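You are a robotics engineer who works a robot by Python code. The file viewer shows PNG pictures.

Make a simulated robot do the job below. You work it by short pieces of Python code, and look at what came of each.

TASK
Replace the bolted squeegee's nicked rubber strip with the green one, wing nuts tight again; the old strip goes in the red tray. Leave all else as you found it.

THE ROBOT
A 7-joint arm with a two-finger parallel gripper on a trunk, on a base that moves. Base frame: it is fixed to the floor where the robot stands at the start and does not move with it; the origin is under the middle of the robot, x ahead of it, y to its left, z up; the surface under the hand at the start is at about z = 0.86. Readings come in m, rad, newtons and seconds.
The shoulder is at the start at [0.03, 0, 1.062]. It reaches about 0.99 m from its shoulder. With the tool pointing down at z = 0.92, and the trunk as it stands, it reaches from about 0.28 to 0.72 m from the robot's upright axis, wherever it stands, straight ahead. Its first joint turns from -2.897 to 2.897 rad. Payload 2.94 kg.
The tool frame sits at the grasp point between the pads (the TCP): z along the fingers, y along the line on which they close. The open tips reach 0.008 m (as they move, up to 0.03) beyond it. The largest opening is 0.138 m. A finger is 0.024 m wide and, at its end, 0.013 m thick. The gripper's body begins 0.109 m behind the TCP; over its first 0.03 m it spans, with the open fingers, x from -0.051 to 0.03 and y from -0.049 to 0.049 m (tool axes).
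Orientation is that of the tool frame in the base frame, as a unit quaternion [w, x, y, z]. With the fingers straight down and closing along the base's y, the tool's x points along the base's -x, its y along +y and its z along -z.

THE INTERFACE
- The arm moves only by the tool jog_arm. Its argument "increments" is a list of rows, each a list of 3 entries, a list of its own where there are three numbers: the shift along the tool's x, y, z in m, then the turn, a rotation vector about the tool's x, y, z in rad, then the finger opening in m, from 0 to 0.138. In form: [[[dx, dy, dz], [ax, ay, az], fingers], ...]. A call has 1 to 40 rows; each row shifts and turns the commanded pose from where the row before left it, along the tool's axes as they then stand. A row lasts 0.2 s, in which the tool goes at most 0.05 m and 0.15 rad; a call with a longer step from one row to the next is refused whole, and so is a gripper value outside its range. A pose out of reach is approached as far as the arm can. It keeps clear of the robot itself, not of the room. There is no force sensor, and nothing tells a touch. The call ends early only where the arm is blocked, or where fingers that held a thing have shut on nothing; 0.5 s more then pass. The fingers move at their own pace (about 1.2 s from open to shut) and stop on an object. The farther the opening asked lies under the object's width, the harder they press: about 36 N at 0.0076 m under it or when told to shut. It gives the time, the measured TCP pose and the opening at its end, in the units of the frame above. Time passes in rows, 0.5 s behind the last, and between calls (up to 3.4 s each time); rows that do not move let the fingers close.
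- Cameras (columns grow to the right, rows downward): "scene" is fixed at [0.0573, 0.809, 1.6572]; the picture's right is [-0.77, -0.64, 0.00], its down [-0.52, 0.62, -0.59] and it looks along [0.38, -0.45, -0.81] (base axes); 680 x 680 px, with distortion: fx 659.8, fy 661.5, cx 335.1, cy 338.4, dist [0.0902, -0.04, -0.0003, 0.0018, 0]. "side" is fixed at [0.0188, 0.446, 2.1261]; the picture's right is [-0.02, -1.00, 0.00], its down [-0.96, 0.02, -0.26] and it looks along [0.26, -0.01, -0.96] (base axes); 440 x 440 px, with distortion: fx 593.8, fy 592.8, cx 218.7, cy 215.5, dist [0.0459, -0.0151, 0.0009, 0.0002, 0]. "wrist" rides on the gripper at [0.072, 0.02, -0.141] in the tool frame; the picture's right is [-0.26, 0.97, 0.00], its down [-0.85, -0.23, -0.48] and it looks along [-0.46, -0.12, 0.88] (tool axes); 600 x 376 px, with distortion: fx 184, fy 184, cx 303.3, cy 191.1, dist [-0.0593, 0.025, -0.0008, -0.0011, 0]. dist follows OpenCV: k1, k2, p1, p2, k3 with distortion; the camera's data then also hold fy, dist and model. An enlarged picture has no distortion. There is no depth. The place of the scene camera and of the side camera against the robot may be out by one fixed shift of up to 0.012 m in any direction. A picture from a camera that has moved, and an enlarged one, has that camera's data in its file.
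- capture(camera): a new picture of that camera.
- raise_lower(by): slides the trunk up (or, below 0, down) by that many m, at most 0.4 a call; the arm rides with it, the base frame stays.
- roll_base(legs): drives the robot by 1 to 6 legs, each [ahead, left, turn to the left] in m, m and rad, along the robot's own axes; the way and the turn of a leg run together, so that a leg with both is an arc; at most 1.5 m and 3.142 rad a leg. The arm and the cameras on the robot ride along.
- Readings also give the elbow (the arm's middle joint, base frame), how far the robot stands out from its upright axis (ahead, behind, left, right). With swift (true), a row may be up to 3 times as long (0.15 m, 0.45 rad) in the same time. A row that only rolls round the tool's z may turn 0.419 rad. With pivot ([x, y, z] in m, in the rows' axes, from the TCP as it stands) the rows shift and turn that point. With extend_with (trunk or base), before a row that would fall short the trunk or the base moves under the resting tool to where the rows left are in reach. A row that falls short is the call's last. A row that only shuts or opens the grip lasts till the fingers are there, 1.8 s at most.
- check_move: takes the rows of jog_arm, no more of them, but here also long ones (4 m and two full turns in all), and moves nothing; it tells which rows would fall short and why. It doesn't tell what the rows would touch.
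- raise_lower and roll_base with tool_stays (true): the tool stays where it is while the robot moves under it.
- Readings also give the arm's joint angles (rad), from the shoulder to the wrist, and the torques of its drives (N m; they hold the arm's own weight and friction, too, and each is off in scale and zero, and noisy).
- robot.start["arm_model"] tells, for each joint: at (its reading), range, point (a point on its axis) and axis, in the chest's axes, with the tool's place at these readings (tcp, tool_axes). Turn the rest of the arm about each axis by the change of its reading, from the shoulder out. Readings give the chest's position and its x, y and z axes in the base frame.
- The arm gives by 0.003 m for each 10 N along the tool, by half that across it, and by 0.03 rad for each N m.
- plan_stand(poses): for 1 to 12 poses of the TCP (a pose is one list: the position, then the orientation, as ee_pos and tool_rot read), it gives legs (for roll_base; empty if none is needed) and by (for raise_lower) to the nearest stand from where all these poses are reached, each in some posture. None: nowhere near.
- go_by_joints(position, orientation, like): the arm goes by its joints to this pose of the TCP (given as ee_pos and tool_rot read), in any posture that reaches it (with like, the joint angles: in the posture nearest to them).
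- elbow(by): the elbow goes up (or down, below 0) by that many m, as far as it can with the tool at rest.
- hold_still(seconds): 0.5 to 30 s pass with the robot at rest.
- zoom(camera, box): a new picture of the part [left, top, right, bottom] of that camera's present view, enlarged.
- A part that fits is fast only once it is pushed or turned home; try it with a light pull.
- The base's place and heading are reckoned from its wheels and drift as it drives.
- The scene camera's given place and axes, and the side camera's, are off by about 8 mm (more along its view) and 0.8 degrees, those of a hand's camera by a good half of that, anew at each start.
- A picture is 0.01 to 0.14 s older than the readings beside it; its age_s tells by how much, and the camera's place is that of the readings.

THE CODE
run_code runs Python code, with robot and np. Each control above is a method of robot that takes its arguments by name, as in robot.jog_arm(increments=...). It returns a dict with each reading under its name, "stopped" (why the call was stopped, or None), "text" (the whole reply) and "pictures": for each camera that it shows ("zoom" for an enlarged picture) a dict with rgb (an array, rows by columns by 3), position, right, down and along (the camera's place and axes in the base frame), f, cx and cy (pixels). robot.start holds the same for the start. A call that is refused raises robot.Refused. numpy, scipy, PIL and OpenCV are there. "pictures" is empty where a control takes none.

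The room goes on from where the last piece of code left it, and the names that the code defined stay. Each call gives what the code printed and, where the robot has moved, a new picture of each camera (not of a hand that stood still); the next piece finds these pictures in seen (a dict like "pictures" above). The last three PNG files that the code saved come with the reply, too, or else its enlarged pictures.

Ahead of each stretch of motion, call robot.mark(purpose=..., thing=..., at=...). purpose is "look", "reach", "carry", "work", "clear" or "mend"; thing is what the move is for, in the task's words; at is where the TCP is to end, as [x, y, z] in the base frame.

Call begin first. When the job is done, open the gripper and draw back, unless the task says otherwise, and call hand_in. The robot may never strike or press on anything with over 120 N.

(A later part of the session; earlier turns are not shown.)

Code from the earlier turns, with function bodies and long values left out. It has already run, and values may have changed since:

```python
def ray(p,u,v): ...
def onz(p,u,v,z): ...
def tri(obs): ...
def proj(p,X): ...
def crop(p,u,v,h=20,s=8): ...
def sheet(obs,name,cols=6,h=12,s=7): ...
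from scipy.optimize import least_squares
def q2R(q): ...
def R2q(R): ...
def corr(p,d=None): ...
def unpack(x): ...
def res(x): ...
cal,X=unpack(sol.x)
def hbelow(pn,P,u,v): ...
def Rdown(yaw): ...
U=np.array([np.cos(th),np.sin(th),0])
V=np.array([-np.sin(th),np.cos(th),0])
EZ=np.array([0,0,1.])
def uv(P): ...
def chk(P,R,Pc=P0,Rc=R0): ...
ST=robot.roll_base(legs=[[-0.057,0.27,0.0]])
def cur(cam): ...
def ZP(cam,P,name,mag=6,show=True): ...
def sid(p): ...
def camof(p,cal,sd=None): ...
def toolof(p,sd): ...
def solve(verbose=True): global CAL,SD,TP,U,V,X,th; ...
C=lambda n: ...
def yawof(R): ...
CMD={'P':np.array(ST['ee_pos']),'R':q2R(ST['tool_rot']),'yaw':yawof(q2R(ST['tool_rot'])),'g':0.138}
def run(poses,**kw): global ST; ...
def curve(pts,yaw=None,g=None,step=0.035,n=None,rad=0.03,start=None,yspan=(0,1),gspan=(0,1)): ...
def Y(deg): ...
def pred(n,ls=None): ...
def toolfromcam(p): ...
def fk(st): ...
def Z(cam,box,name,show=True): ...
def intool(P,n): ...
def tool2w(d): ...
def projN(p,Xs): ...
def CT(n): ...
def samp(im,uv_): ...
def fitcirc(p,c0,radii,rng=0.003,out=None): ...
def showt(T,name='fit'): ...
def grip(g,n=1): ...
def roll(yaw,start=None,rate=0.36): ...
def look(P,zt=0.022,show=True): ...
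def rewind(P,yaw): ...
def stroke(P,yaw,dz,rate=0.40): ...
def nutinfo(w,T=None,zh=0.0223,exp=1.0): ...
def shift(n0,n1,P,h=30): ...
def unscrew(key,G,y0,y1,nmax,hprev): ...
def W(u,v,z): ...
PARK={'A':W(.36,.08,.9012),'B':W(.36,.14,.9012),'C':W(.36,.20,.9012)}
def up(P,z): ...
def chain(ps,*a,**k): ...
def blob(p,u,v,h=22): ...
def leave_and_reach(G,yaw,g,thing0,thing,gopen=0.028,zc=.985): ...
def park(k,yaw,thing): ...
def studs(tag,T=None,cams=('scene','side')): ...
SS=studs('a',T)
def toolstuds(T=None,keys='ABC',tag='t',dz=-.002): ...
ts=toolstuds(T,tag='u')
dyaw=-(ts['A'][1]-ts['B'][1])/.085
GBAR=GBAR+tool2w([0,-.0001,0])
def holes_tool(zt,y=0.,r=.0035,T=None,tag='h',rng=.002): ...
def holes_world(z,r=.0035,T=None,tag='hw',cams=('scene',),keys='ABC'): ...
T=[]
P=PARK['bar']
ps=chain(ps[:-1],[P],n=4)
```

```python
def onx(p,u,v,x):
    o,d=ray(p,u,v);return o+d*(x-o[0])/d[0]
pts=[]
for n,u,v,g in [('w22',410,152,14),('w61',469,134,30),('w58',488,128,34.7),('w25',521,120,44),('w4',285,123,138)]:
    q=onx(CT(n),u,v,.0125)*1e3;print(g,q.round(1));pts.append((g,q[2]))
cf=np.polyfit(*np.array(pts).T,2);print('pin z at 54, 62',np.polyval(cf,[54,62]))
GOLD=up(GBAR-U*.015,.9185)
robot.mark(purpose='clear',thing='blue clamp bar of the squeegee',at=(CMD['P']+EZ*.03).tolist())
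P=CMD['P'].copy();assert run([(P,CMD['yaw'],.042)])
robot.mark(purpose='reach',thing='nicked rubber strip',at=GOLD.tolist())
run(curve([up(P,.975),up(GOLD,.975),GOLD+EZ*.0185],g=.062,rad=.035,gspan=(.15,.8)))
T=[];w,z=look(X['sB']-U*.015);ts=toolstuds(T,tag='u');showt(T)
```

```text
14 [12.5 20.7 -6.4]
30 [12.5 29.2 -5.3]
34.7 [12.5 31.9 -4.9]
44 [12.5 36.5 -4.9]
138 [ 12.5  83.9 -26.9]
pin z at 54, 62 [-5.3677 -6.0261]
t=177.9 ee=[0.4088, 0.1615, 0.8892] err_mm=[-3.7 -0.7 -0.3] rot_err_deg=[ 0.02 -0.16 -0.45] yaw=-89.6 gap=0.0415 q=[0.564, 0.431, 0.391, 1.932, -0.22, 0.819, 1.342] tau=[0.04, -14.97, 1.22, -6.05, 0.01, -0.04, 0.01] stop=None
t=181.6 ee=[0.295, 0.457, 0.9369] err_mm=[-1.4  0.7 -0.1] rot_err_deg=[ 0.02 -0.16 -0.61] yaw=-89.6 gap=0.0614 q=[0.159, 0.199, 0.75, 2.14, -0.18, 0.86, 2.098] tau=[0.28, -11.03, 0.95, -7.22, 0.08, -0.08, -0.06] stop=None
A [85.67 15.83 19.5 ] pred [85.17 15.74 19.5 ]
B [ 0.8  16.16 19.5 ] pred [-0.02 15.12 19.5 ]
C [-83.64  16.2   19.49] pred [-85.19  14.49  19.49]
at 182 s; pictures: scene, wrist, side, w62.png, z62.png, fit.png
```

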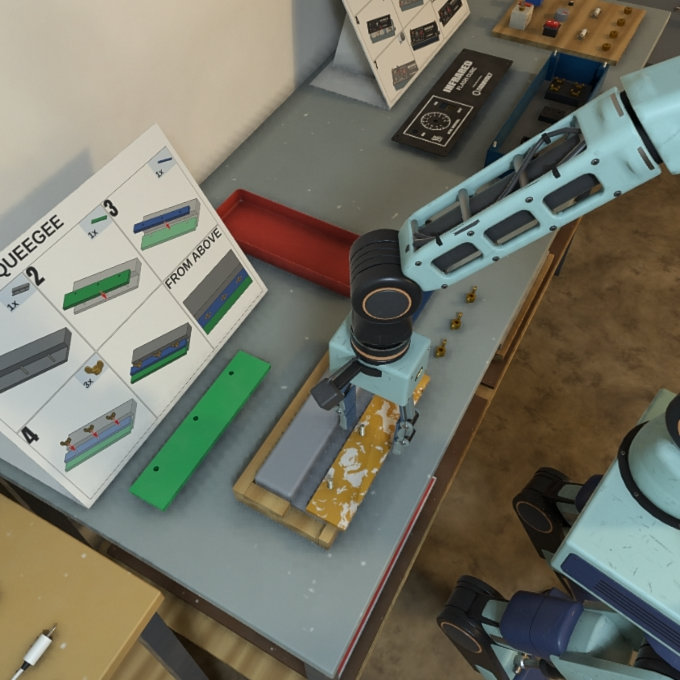

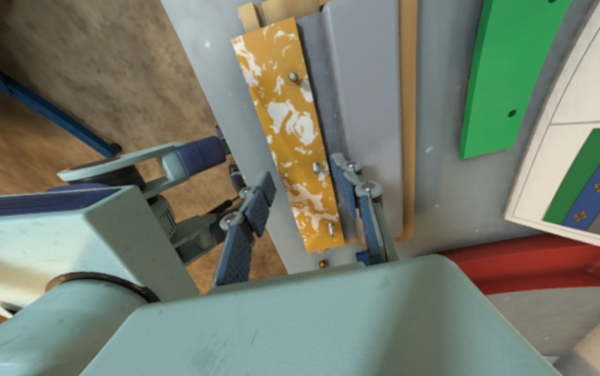

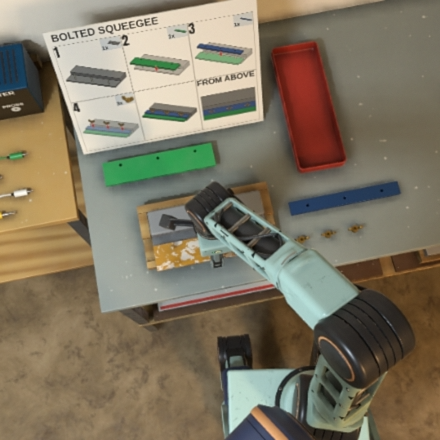

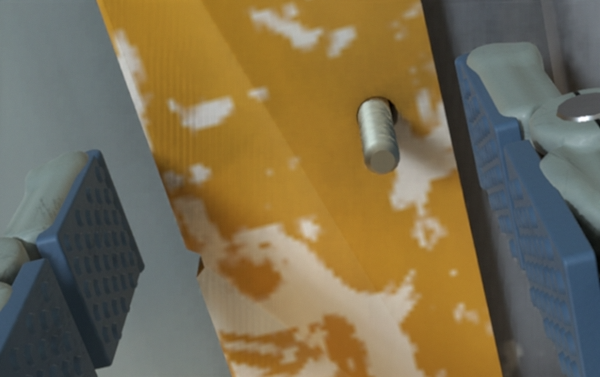

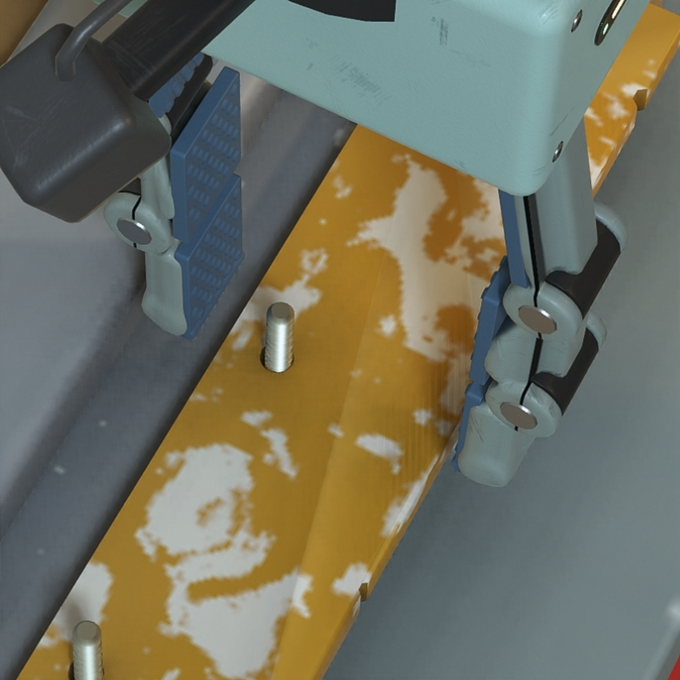

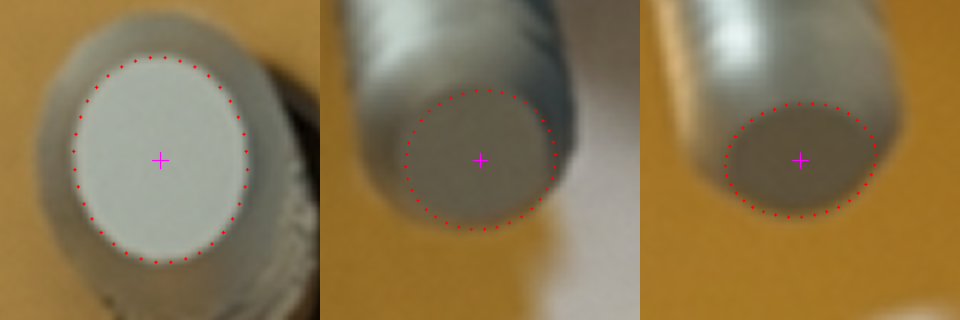

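```python
GOLD=up(GOLD+tool2w([.0003,.0009,0]),.9183)
ps=curve([GOLD],yaw=CMD['yaw']+np.radians(.12),n=4);ps+=[(ps[-1][0],ps[-1][1],0.)]
run(ps);YOLD=CMD['yaw']
T=[];tb=toolstuds(T,tag='old')
assert abs(ST['finger_gap']-.054)<.003
robot.mark(purpose='carry',thing='nicked rubber strip',at=[0.62,0.235,0.895])
run(curve([GOLD+EZ*.014],n=5))
tb=toolstuds(T,tag='old2')
w,z=look(X['sB']-U*.015);ZP('scene',X['sA'],'zz')
```

```text
t=183.7 ee=[0.2948, 0.4573, 0.9178] err_mm=[-2.4  0.6 -0.5] rot_err_deg=[ 0.02 -0.16 -0.25] yaw=-89.4 gap=0.054 q=[0.133, 0.241, 0.73, 2.159, -0.223, 0.81, 2.128] tau=[-0.06, -10.75, 1.31, -7.28, -0.15, -0.01, 0.12] stop=None
A [85.08 15.5   0.8 ] pred [84.84 15.02  0.8 ]
B [ 0.36 14.98  0.8 ] pred [-0.35 14.22  0.8 ]
C [-84.27  14.45   0.79] pred [-85.52  13.42   0.79]
t=185.0 ee=[0.2959, 0.4583, 0.9315] err_mm=[-1.3  1.6 -0.8] rot_err_deg=[ 0.1  -0.23 -0.25] yaw=-89.4 gap=0.054 q=[0.145, 0.209, 0.738, 2.143, -0.19, 0.846, 2.1] tau=[0.17, -10.72, 1.17, -8.15, 0.05, 0.04, -0.04] stop=None
A [84.85 15.58 14.8 ] pred [84.84 15.02 14.8 ]
B [ 0.04 14.98 14.8 ] pred [-0.35 14.22 14.8 ]
C [-84.98  14.46  14.79] pred [-85.52  13.42  14.79]
at 185 s; pictures: scene, wrist, side, w63.png, z63.png, zz.png
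```

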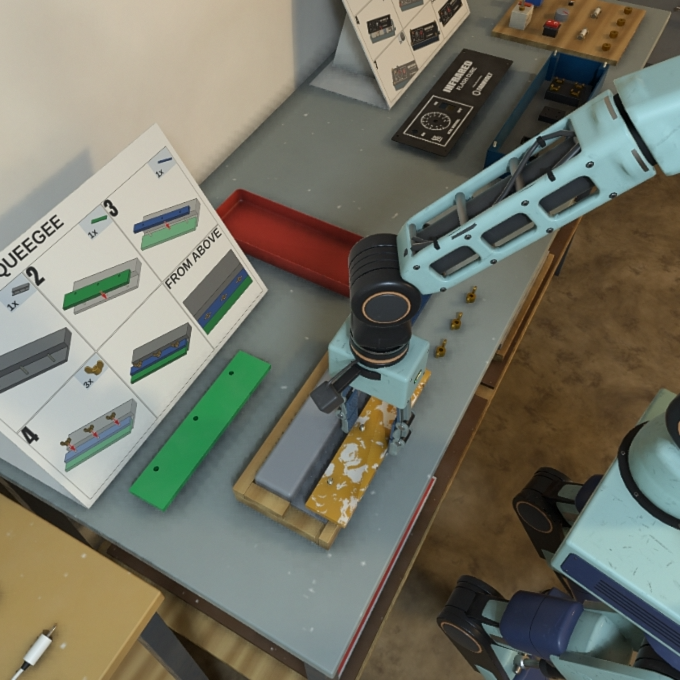

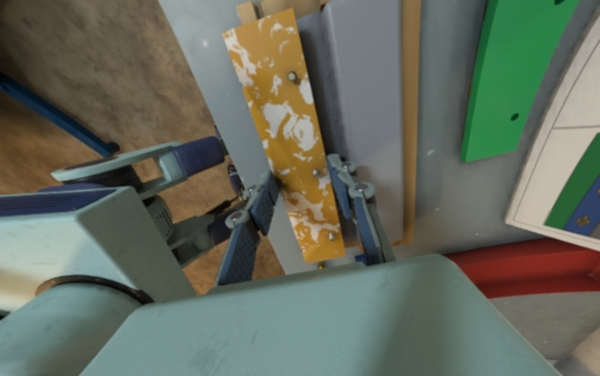

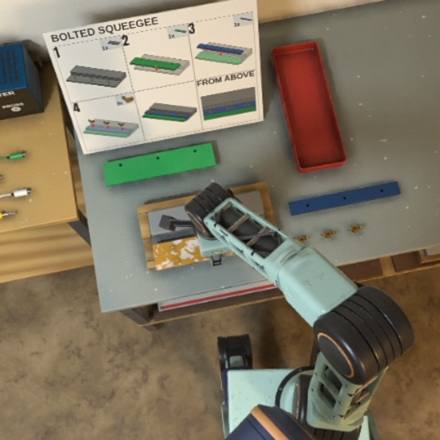

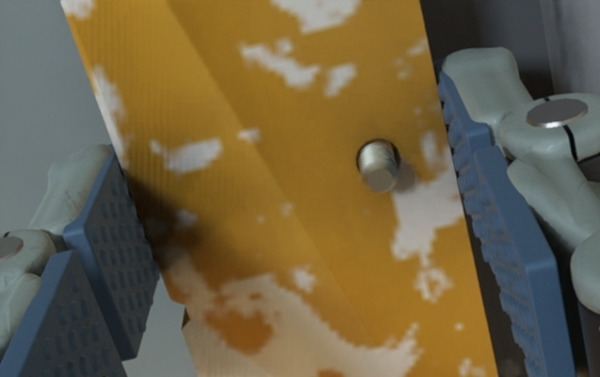

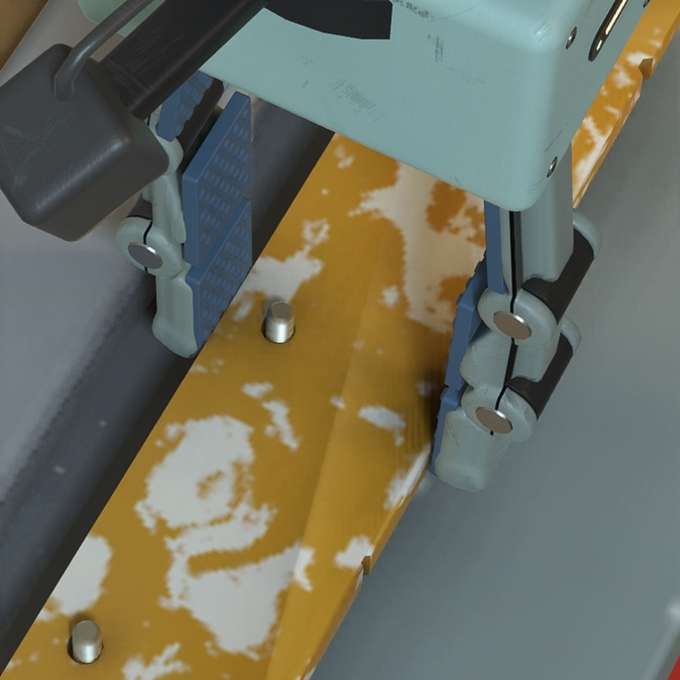

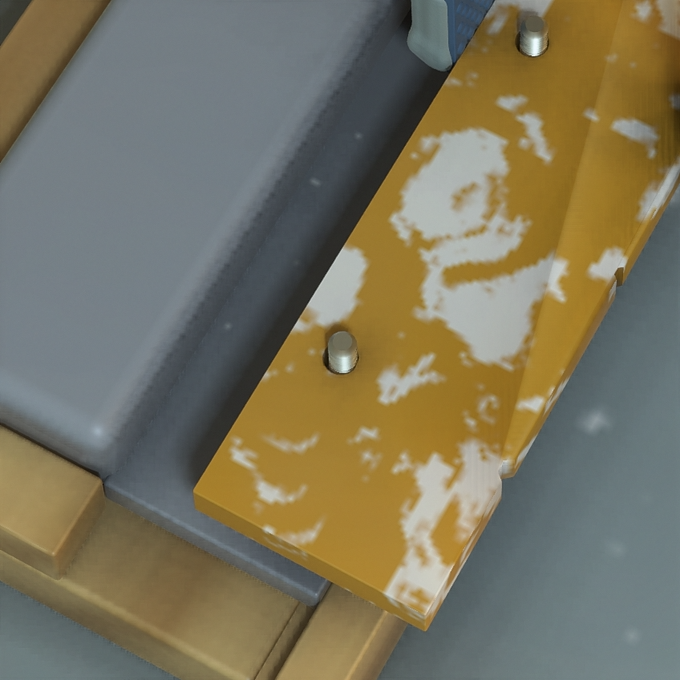

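```python
run(curve([up(GOLD,.9515)],n=5))
T=[];OLDREF=holes_tool(.0235,y=.015,T=T,tag='oldref');OLDW=holes_world(.927,T=T,tag='oldw',keys='AB');showt(T)
t4=Z('side',[240,30,390,180],'t4',show=False)
a=tri([(C('t1'),528,472),(C('t2'),144,406)]);b=tri([(C('t1'),115,133),(C('t2'),192,36)]);print(uv(a[0]),a[1],uv(b[0]),b[1])
zr=(a[0][2]+b[0][2])/2
for u,v in [(300,192),(500,277),(580,403),(300,386),(75,170)]: print(uv(onz(C('t1'),u,v,zr)))
for u,v in [(100,230),(232,190),(130,42),(170,404)]: print(uv(onz(C('t2'),u,v,zr)))
print('card right foot',uv(onz(C('scene0'),268,292,.858)),'left foot',uv(onz(C('scene0'),88,507,.858)),'top',uv(tri([(C('scene0'),156,124),(C('side0'),256,-2)])[0]))
```

```text
t=186.5 ee=[0.2952, 0.4576, 0.9507] err_mm=[-2.   0.9 -0.8] rot_err_deg=[ 0.02 -0.16 -0.25] yaw=-89.4 gap=0.054 q=[0.161, 0.168, 0.745, 2.119, -0.147, 0.899, 2.059] tau=[0.16, -10.95, 0.89, -8.37, 0.01, 0.09, -0.06] stop=None
tool hole A [85.28 15.98 23.5 ] 3D [85.25 15.99 23.17]
tool hole B [-0.12 15.21 23.5 ] 3D [ 0.11 15.23 22.96]
tool hole C [-85.73  14.59  23.5 ] 3D [-85.04  14.62  22.76]
world hole A scene [ 0.49  0.39 11.5 ] 9.5
world hole B scene [ 0.17  0.33 11.5 ] 8.4
[0.5087 0.1735 0.895 ] [0.0010742755209422878, 0.001074275520942234] [0.8135 0.0597 0.8864] [0.00015719371501817807, 0.00015719371501814717]
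[0.7008 0.0569 0.8907]
[0.5812 0.0633 0.8907]
[0.5079 0.1203 0.8907]
[0.6298 0.1736 0.8907]
[0.8123 0.0976 0.8907]
[0.6596 0.1723 0.8907]
[0.6724 0.0629 0.8907]
[0.8156 0.1112 0.8907]
[0.5089 0.1529 0.8907]
card right foot [0.652  0.2207 0.858 ] left foot [0.6567 0.6392 0.858 ] top [0.7998 0.2219 1.1219]
at 186 s; pictures: scene, wrist, side, fit.png
```

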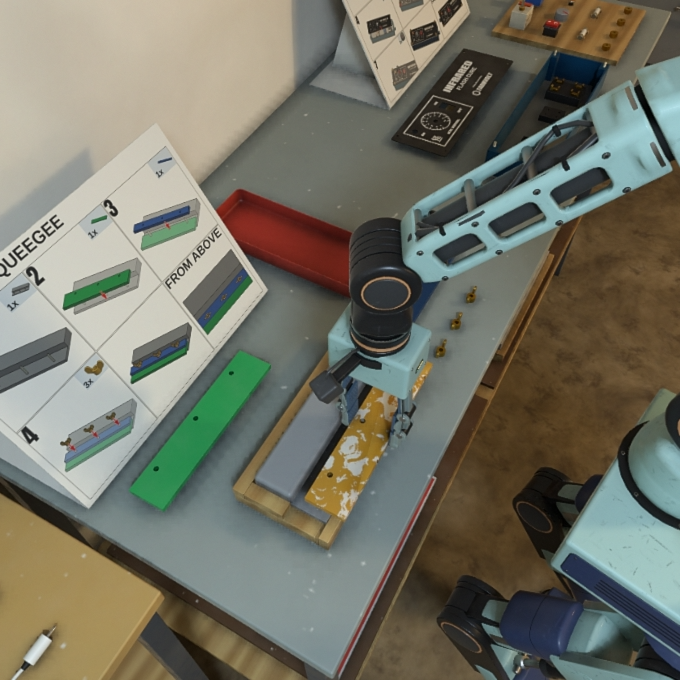

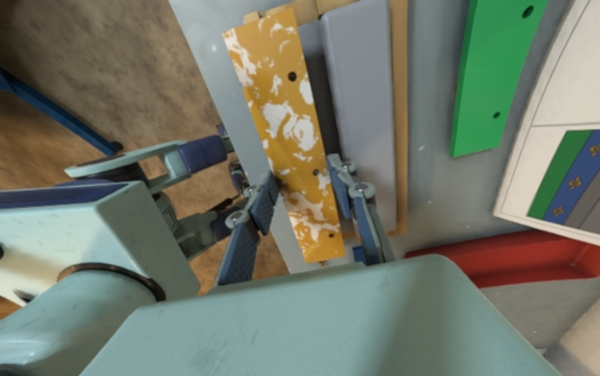

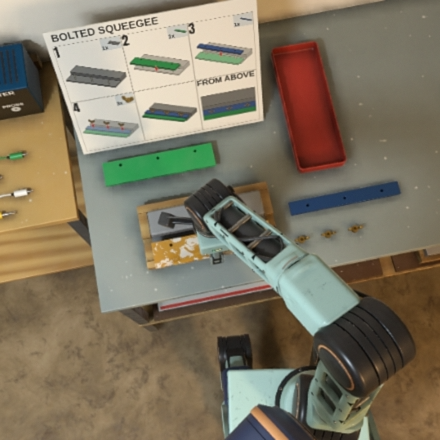

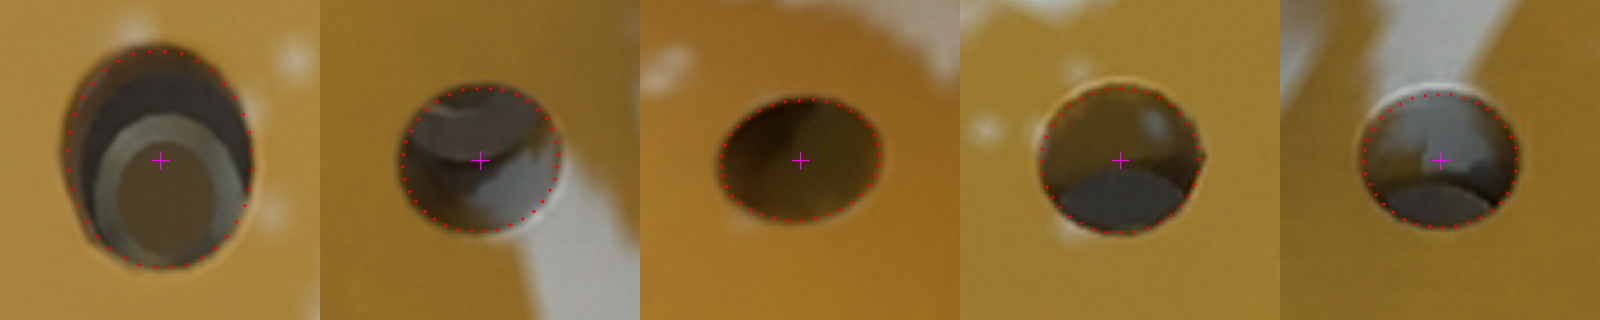

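```python
PT=W(.660,.1165,.8925)
print(chk(PT,Rdown(Y(0)),CMD['P'],CMD['R'])['text'])
robot.mark(purpose='carry',thing='nicked rubber strip to the red tray',at=PT.tolist())
ps=curve([up(GOLD,.98),up(PT,.98),up(PT,.927)],yaw=Y(0),rad=.03,step=.035,yspan=(.04,.88))
run(ps)
Z('wrist',[170,10,470,290],'w70');ZP('scene',PT-EZ*.02,'z70',mag=3.5)
```

```text
every row is in reach
t=190.4 ee=[0.6253, 0.2321, 0.9261] err_mm=[-2.8 -1.7 -0.9] rot_err_deg=[ 0.1   0.12 -0.54] yaw=0.0 gap=0.054 q=[0.358, 1.011, 0.726, 0.913, -0.606, 1.395, 0.038] tau=[0.22, -26.19, 4.14, -7.77, -0.01, 0.02, 0.0] stop=None
at 190 s; pictures: scene, wrist, side, w70.png, z70.png
```

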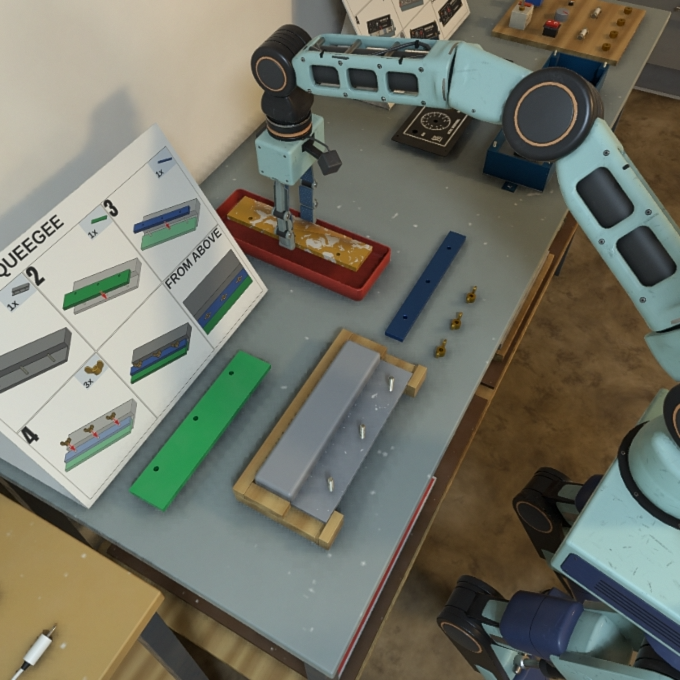

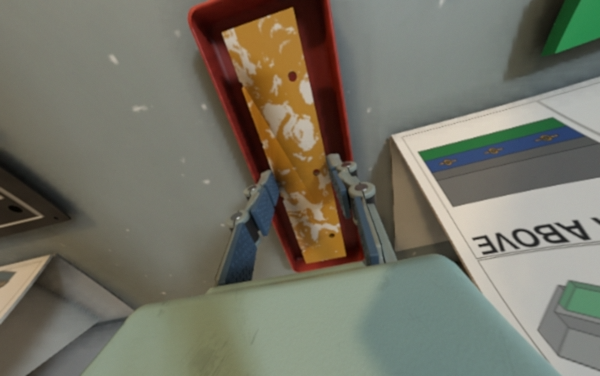

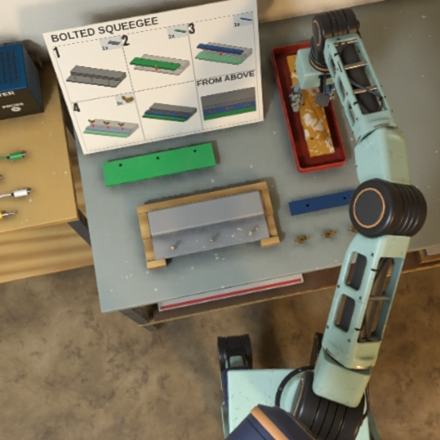

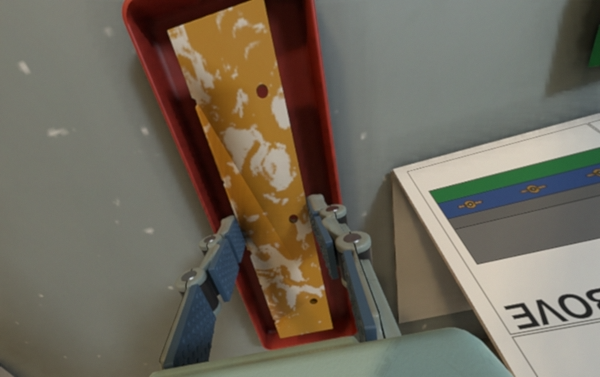

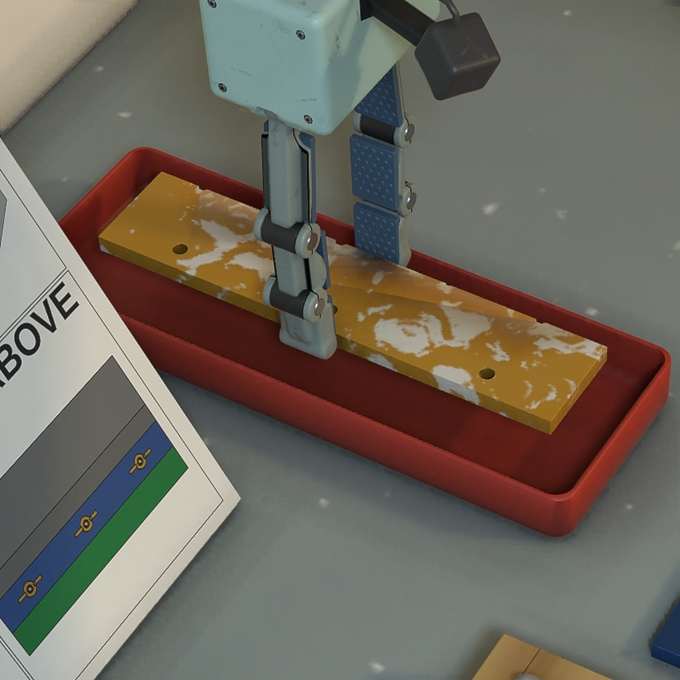

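```python
run(curve([PT+V*.001],n=6))
ZP('scene',PT-EZ*.02-U*.06,'z71',mag=6)
T=[];SS=studs('b',T)
GH={}
for k in 'ABC':
    ZP('scene',X['h'+k],'gh'+k,show=False);GH[k]=fitcirc(C('gh'+k),X['h'+k],[.0037],out=T)[0];print(uv(GH[k]))
showt(T)
```

```text
t=191.8 ee=[0.6252, 0.233, 0.8948] err_mm=[-2.7 -1.8  2.3] rot_err_deg=[ 0.22  0.13 -0.54] yaw=0.0 gap=0.054 q=[0.361, 1.04, 0.707, 0.953, -0.611, 1.33, 0.049] tau=[-0.27, -21.84, 3.49, -6.62, -0.09, 0.05, -0.03] stop=None
A [array([0.3879, 0.4809, 0.9155]), array([0.3878, 0.4807, 0.9155])]
B [array([0.3866, 0.3957, 0.9155]), array([0.3878, 0.3955, 0.9155])]
C [array([0.3867, 0.3106, 0.9155]), array([0.3871, 0.3106, 0.9155])]
[0.6038 0.5616 0.8784]
[0.6038 0.4764 0.8784]
[0.6038 0.3912 0.8784]
at 192 s; pictures: scene, wrist, side, z71.png, fit.png
```

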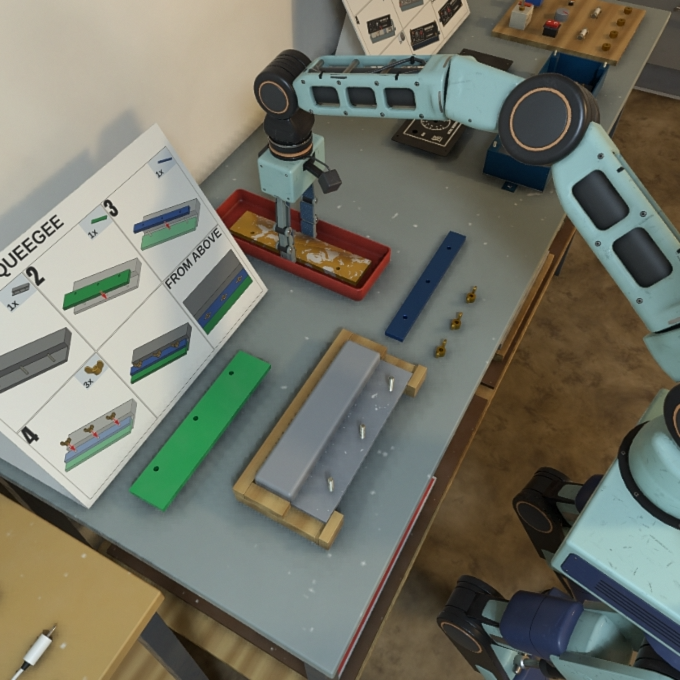

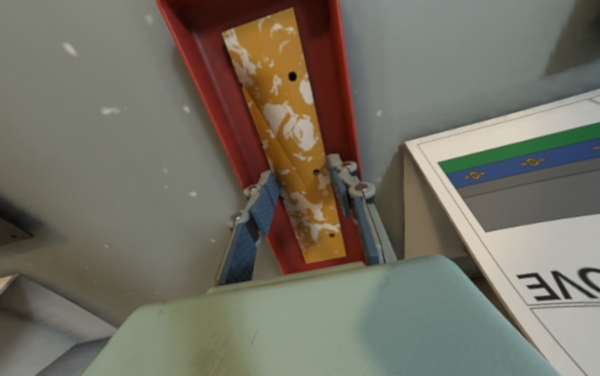

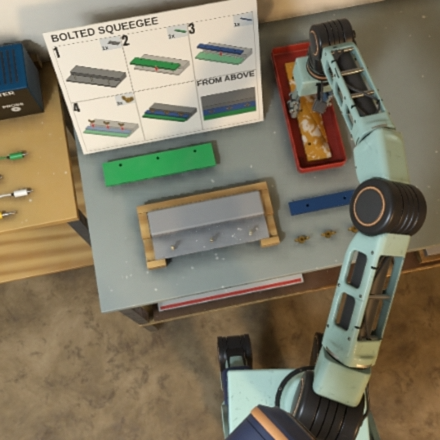

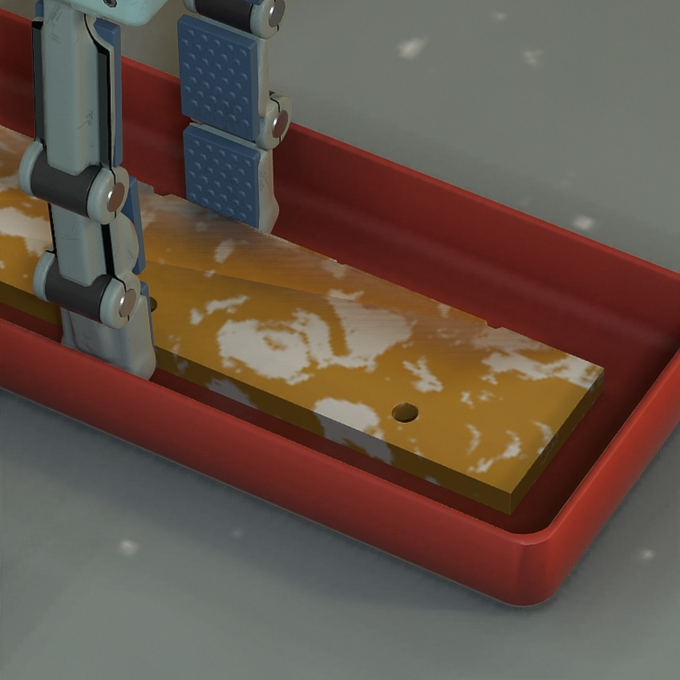

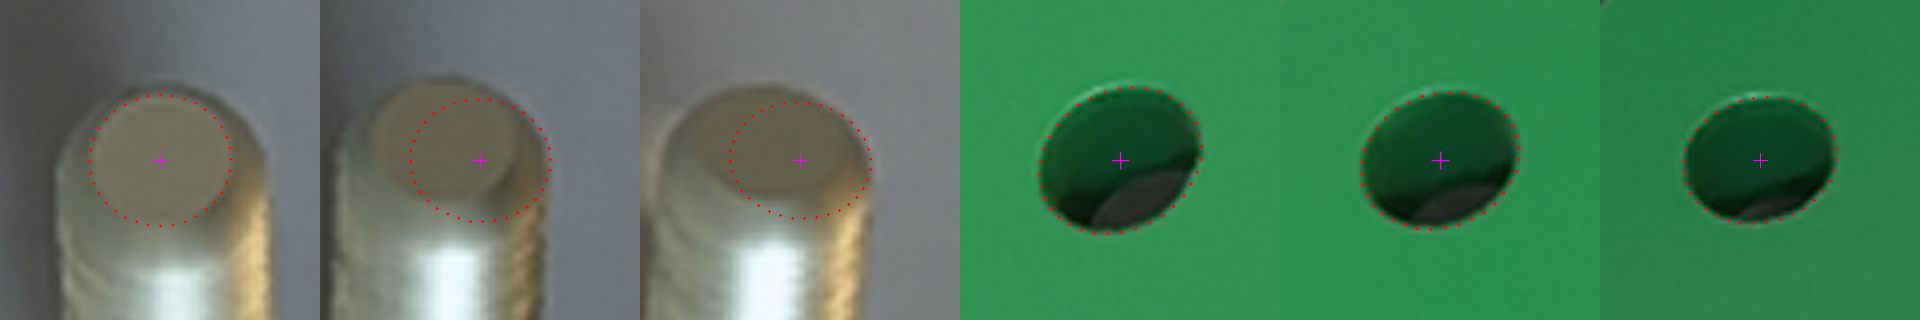

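```python
SS={'A':W(.3879,.4808,.9155),'B':W(.3879,.3956,.9155),'C':W(.3879,.3105,.9155)}
GG=up(GH['B']-U*.015+np.array([.002,0,0]),.9035)
robot.mark(purpose='clear',thing='nicked rubber strip',at=(CMD['P']+EZ*.05).tolist())
P=CMD['P'].copy();assert run([(P+EZ*.002,CMD['yaw'],.0),(P+EZ*.002,CMD['yaw'],.064)])
robot.mark(purpose='reach',thing='green rubber strip',at=GG.tolist())
run(curve([up(P,.985),W(.585,.21,.985),up(GG,.975),GG+EZ*.015],yaw=Y(-89.7),g=.068,rad=.04,gspan=(.3,.8),yspan=(.17,.93)))
def holes_tool(zt,y=0.,r=.0037,T=None,tag='h',rng=.002,x0=0):
    o={}
    for k,x in zip('ABC',(.0851,0,-.0851)):
        g=np.array([x+x0,y,zt]);ZP('wrist',CMD['P']+CMD['R']@g,tag+k,show=False)
        o[k]=fitcirc(CT(tag+k),g,[r],rng=rng,out=T)[0]
    return o,solve3(o,tag)
def solve3(o,tag):
    cam=CT(tag+'A')['position'];d={k:o[k]-cam for k in o}
    def f(s):
        P=[cam+d[k]*s[i] for i,k in enumerate('ABC')];m=(P[0]+P[2])/2-P[1]
        return [m[0],m[2],np.linalg.norm(P[0]-P[2])-.1703]
    s=least_squares(f,np.ones(3)).x;P={k:cam+d[k]*s[i] for i,k in enumerate('ABC')}
    for k in o: print('tool',k,(o[k]*1e3).round(2),'3D',(P[k]*1e3).round(2))
    return P
T=[];o,P3=holes_tool(.038,y=.015,T=T,rng=.005);showt(T)
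```

```text
t=192.5 ee=[0.6249, 0.2331, 0.8943] err_mm=[-3.  -1.7 -0.2] rot_err_deg=[ 0.22  0.13 -0.54] yaw=0.0 gap=0.0638 q=[0.361, 1.038, 0.707, 0.956, -0.609, 1.328, 0.051] tau=[-0.21, -25.33, 4.01, -7.25, -0.08, -0.08, 0.05] stop=None
t=196.8 ee=[0.4942, 0.5733, 0.9171] err_mm=[-0.9 -1.6 -1.4] rot_err_deg=[-0.25  0.06 -0.57] yaw=-89.7 gap=0.0666 q=[-0.248, 0.81, 0.496, 1.23, -0.382, 1.196, 2.152] tau=[0.41, -23.1, 2.95, -7.99, 0.0, -0.08, -0.05] stop=None
tool A [87.13 13.52 38.  ] 3D [87.12 13.52 37.88]
tool B [ 2.05 13.84 38.  ] 3D [ 1.97 13.83 38.21]
tool C [-82.73  14.22  38.  ] 3D [-83.18  14.2   38.53]
at 197 s; pictures: scene, wrist, side, fit.png
```

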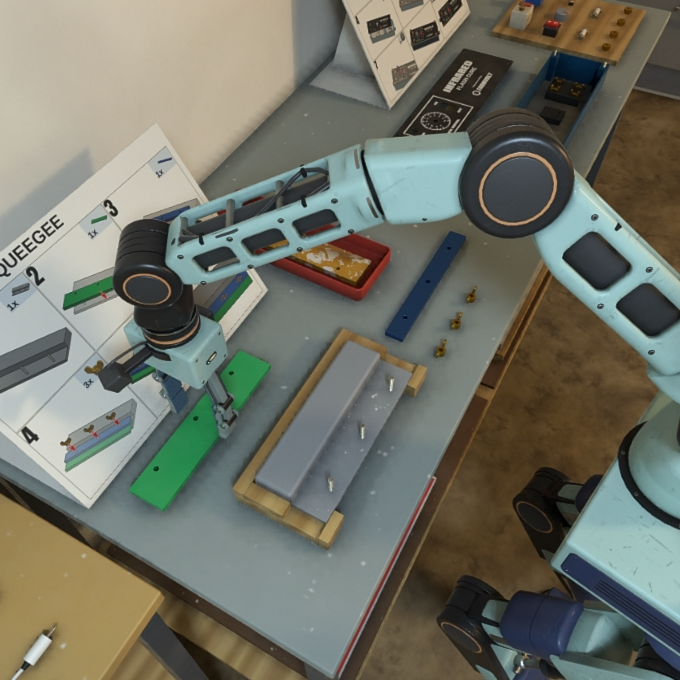

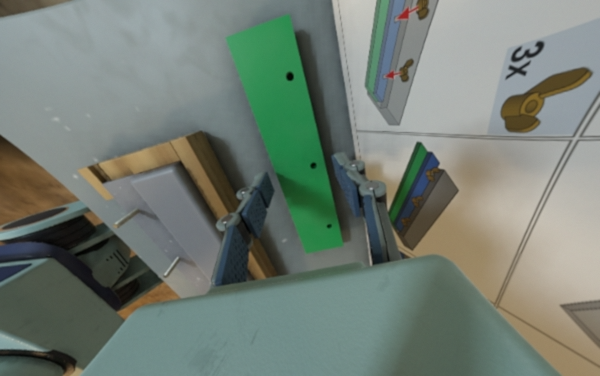

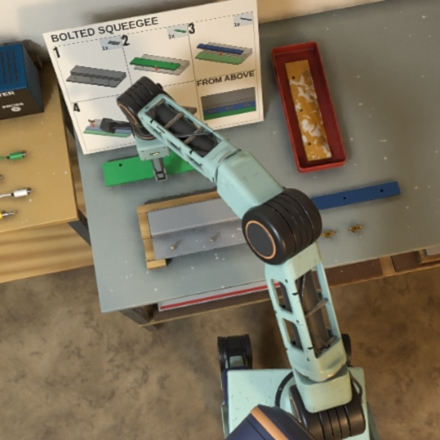

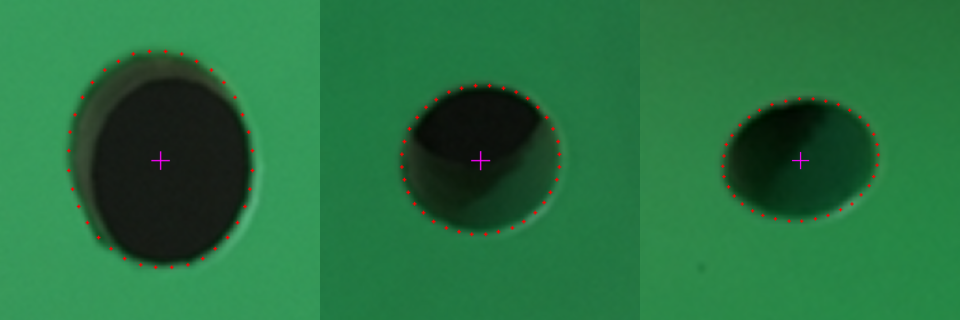

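```python
GG=CMD['P']+tool2w([.0019,-.0013,.0152])
ps=curve([GG],yaw=CMD['yaw']+np.radians(.1),g=.062,n=4);ps+=[(ps[-1][0],ps[-1][1],0.)]
run(ps)
T=[];o,P3=holes_tool(.023,y=.015)
assert abs(ST['finger_gap']-.054)<.003
robot.mark(purpose='carry',thing='green rubber strip',at=GOLD.tolist())
HOV=up(GOLD,.953)
ps=curve([up(GG,.975),up(HOV,.975),HOV],yaw=YOLD-np.radians(.3),rad=.03,step=.03)
run(ps)
o,P3=holes_tool(.023,y=.015,T=T,tag='g');NW=holes_world(.9285,r=.0037,T=T,keys='AB');showt(T)
ZP('scene',X['sA'],'zz')
```

```text
t=198.8 ee=[0.4931, 0.5763, 0.9008] err_mm=[-0.3 -0.2 -2.5] rot_err_deg=[-0.16 -0.02 -0.58] yaw=-89.6 gap=0.054 q=[-0.253, 0.824, 0.487, 1.25, -0.386, 1.161, 2.157] tau=[-0.25, -22.5, 2.57, -8.45, -0.19, 0.18, 0.05] stop=None
tool A [85.8  14.93 23.  ] 3D [85.77 14.94 22.66]
tool B [ 0.61 15.17 23.  ] 3D [ 0.62 15.17 22.97]
tool C [-84.27  15.44  23.  ] 3D [-84.53  15.43  23.28]
t=202.0 ee=[0.2961, 0.4566, 0.9511] err_mm=[-1.1 -0.1 -1.9] rot_err_deg=[ 0.    0.   -0.52] yaw=-89.7 gap=0.054 q=[0.009, 0.155, 0.579, 2.112, -0.112, 0.904, 2.033] tau=[-0.26, -11.66, 0.76, -7.99, -0.09, -0.04, 0.02] stop=None
tool A [85.78 14.89 23.  ] 3D [85.78 14.89 23.05]
tool B [ 0.7  15.19 23.  ] 3D [ 0.63 15.18 23.16]
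tool C [-84.27  15.47  23.  ] 3D [-84.52  15.46  23.27]
world hole A scene [ 0.7   0.37 13.  ] 8.7
world hole B scene [ 0.6   0.44 13.  ] 7.6
at 202 s; pictures: scene, wrist, side, fit.png, zz.png
```

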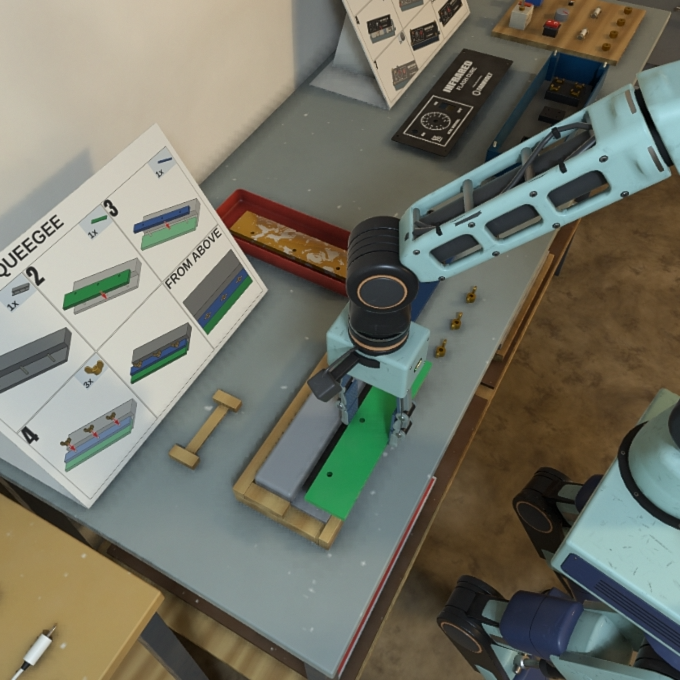

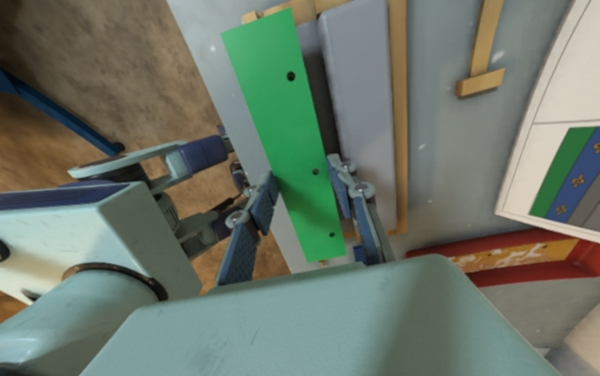

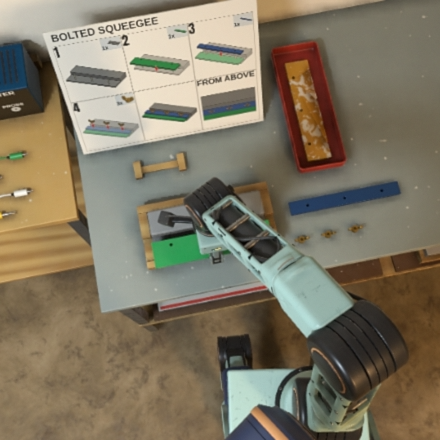

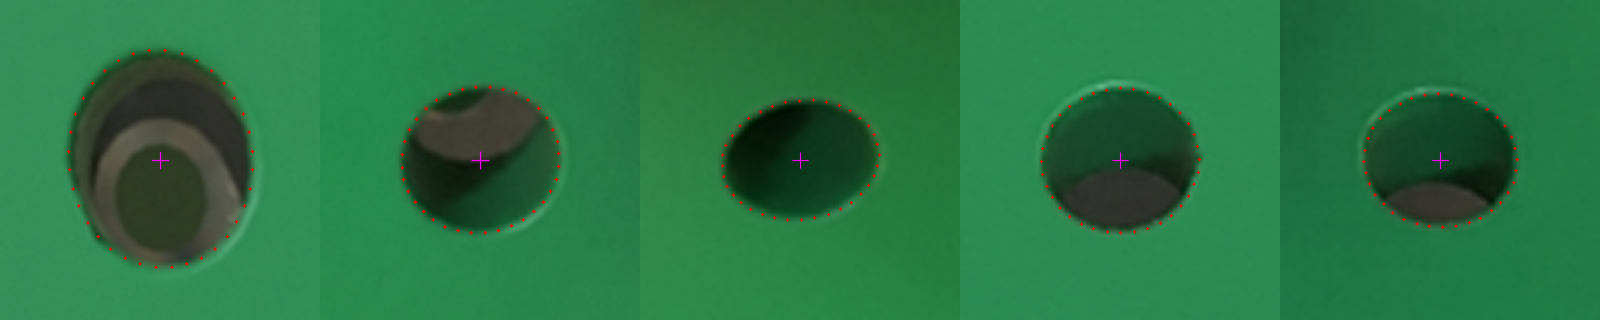

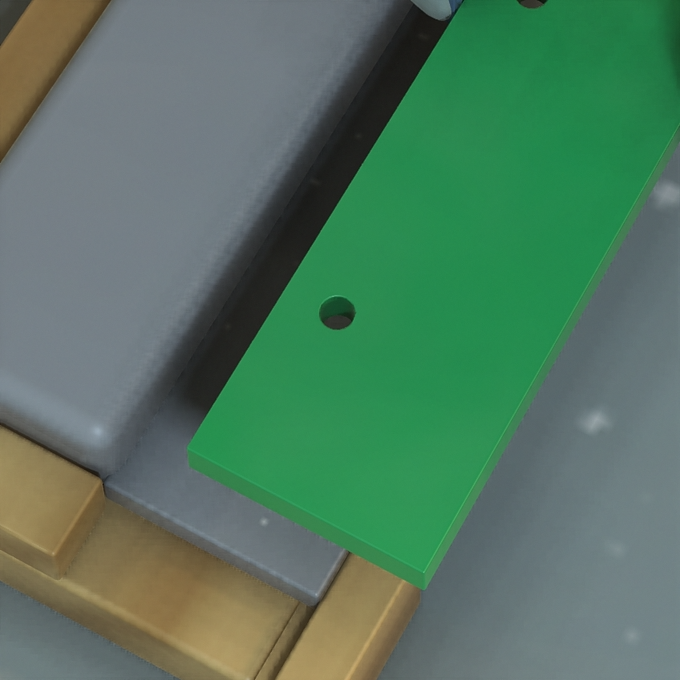

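```python
sa=fitcirc(CT('gA'),[.0853,.0148,.0355],[.002],rng=.001)[0];print('stud A in tool',sa*1e3)
GN=GOLD-U*.0004-V*.0003
run(curve([up(GN,.9505),up(GN,.938)],n=6,rad=.001))
T=[];tb=toolstuds(T,tag='new');solve3(tb,'new');showt(T)
w,z=look(X['sB']-U*.015)
```

```text
stud A in tool [85.41 14.1  35.5 ]
t=203.7 ee=[0.2956, 0.4566, 0.9371] err_mm=[-1.3  0.2 -0.9] rot_err_deg=[-0.16 -0.02 -0.43] yaw=-89.7 gap=0.054 q=[0.0, 0.182, 0.572, 2.133, -0.133, 0.862, 2.051] tau=[-0.36, -11.44, 0.54, -7.76, -0.11, -0.1, 0.03] stop=None
A [86.12 14.84 20.5 ] pred [85.28 15.11 20.5 ]
B [ 0.78 15.08 20.5 ] pred [ 0.09 14.73 20.5 ]
C [-84.17  15.31  20.5 ] pred [-85.01  14.36  20.5 ]
tool A [86.12 14.84 20.5 ] 3D [86.06 14.87 19.78]
tool B [ 0.78 15.08 20.5 ] 3D [ 0.92 15.1  20.17]
tool C [-84.17  15.31  20.5 ] 3D [-84.23  15.31  20.56]
at 204 s; pictures: scene, wrist, side, fit.png, w64.png, z64.png
```

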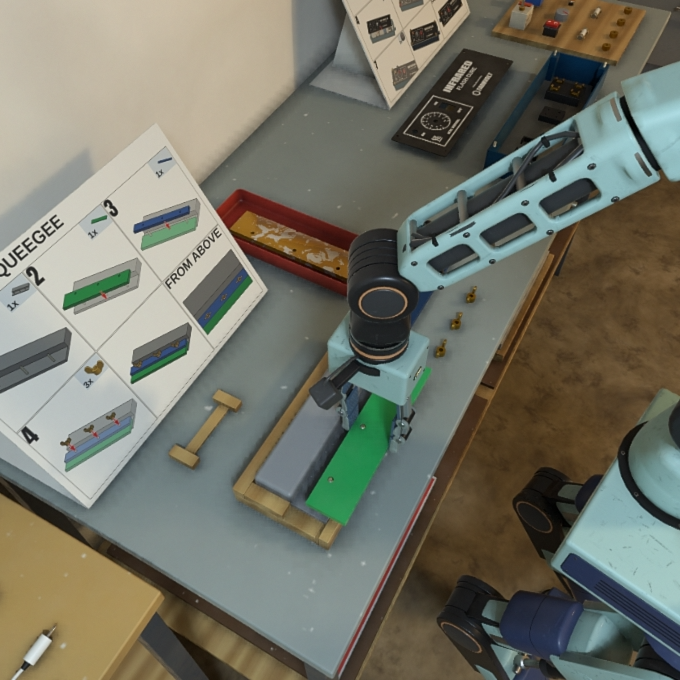

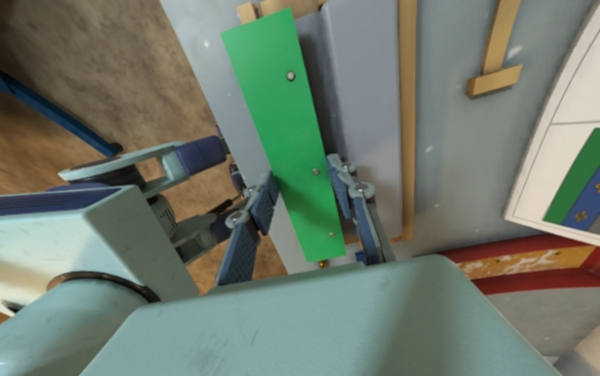

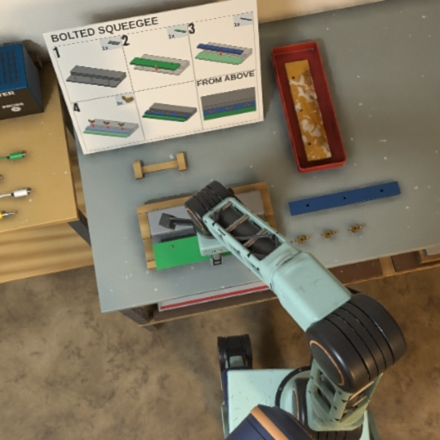

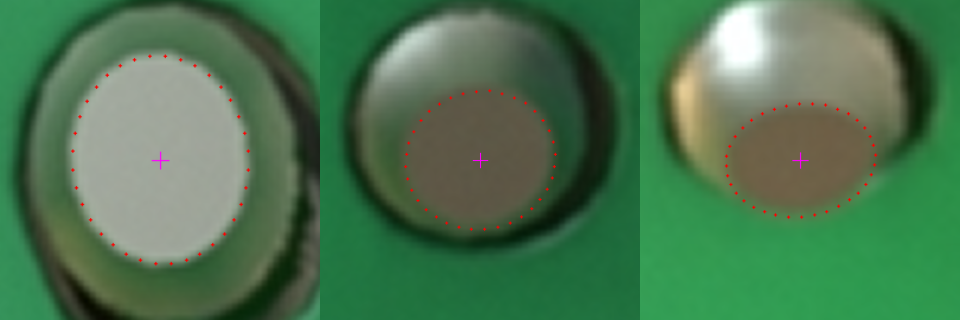

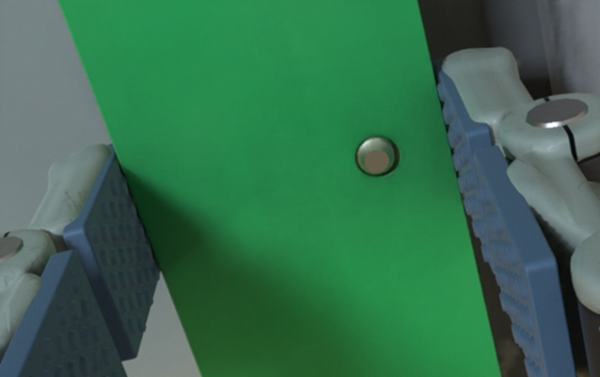

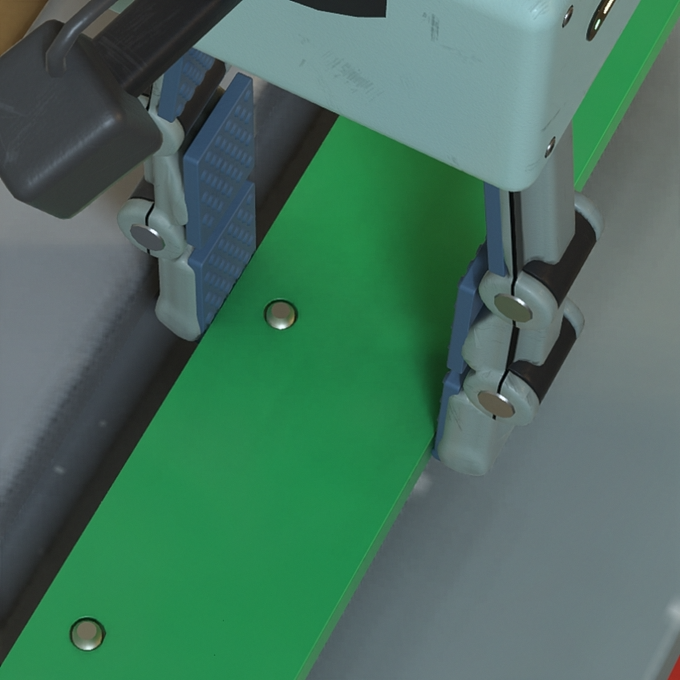

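```python
robot.mark(purpose='work',thing='green rubber strip',at=up(GN,.9175).tolist())
run(curve([up(GN,.9175)],n=6))
T=[];SSx=toolstuds(T,tag='new',dz=-.0005);solve3(SSx,'new');showt(T)
ZP('scene',X['sA'],'zz')
```

```text
t=204.9 ee=[0.2948, 0.4565, 0.9177] err_mm=[-2.1  0.1  0.2] rot_err_deg=[-0.23 -0.1  -0.43] yaw=-89.7 gap=0.054 q=[-0.019, 0.216, 0.562, 2.157, -0.164, 0.806, 2.084] tau=[0.2, -9.44, 0.61, -6.38, 0.13, -0.21, -0.17] stop=None
A [85.22 15.85  1.5 ] pred [85.28 15.11  1.5 ]
B [ 0.37 16.04  1.5 ] pred [ 0.09 14.73  1.5 ]
C [-84.23  16.11   1.5 ] pred [-85.01  14.36   1.5 ]
tool A [85.22 15.85  1.5 ] 3D [85.25 15.84  1.81]
tool B [ 0.37 16.04  1.5 ] 3D [ 0.1  16.03  2.04]
tool C [-84.23  16.11   1.5 ] 3D [-85.05  16.08   2.27]
at 205 s; pictures: scene, wrist, side, fit.png, zz.png
```

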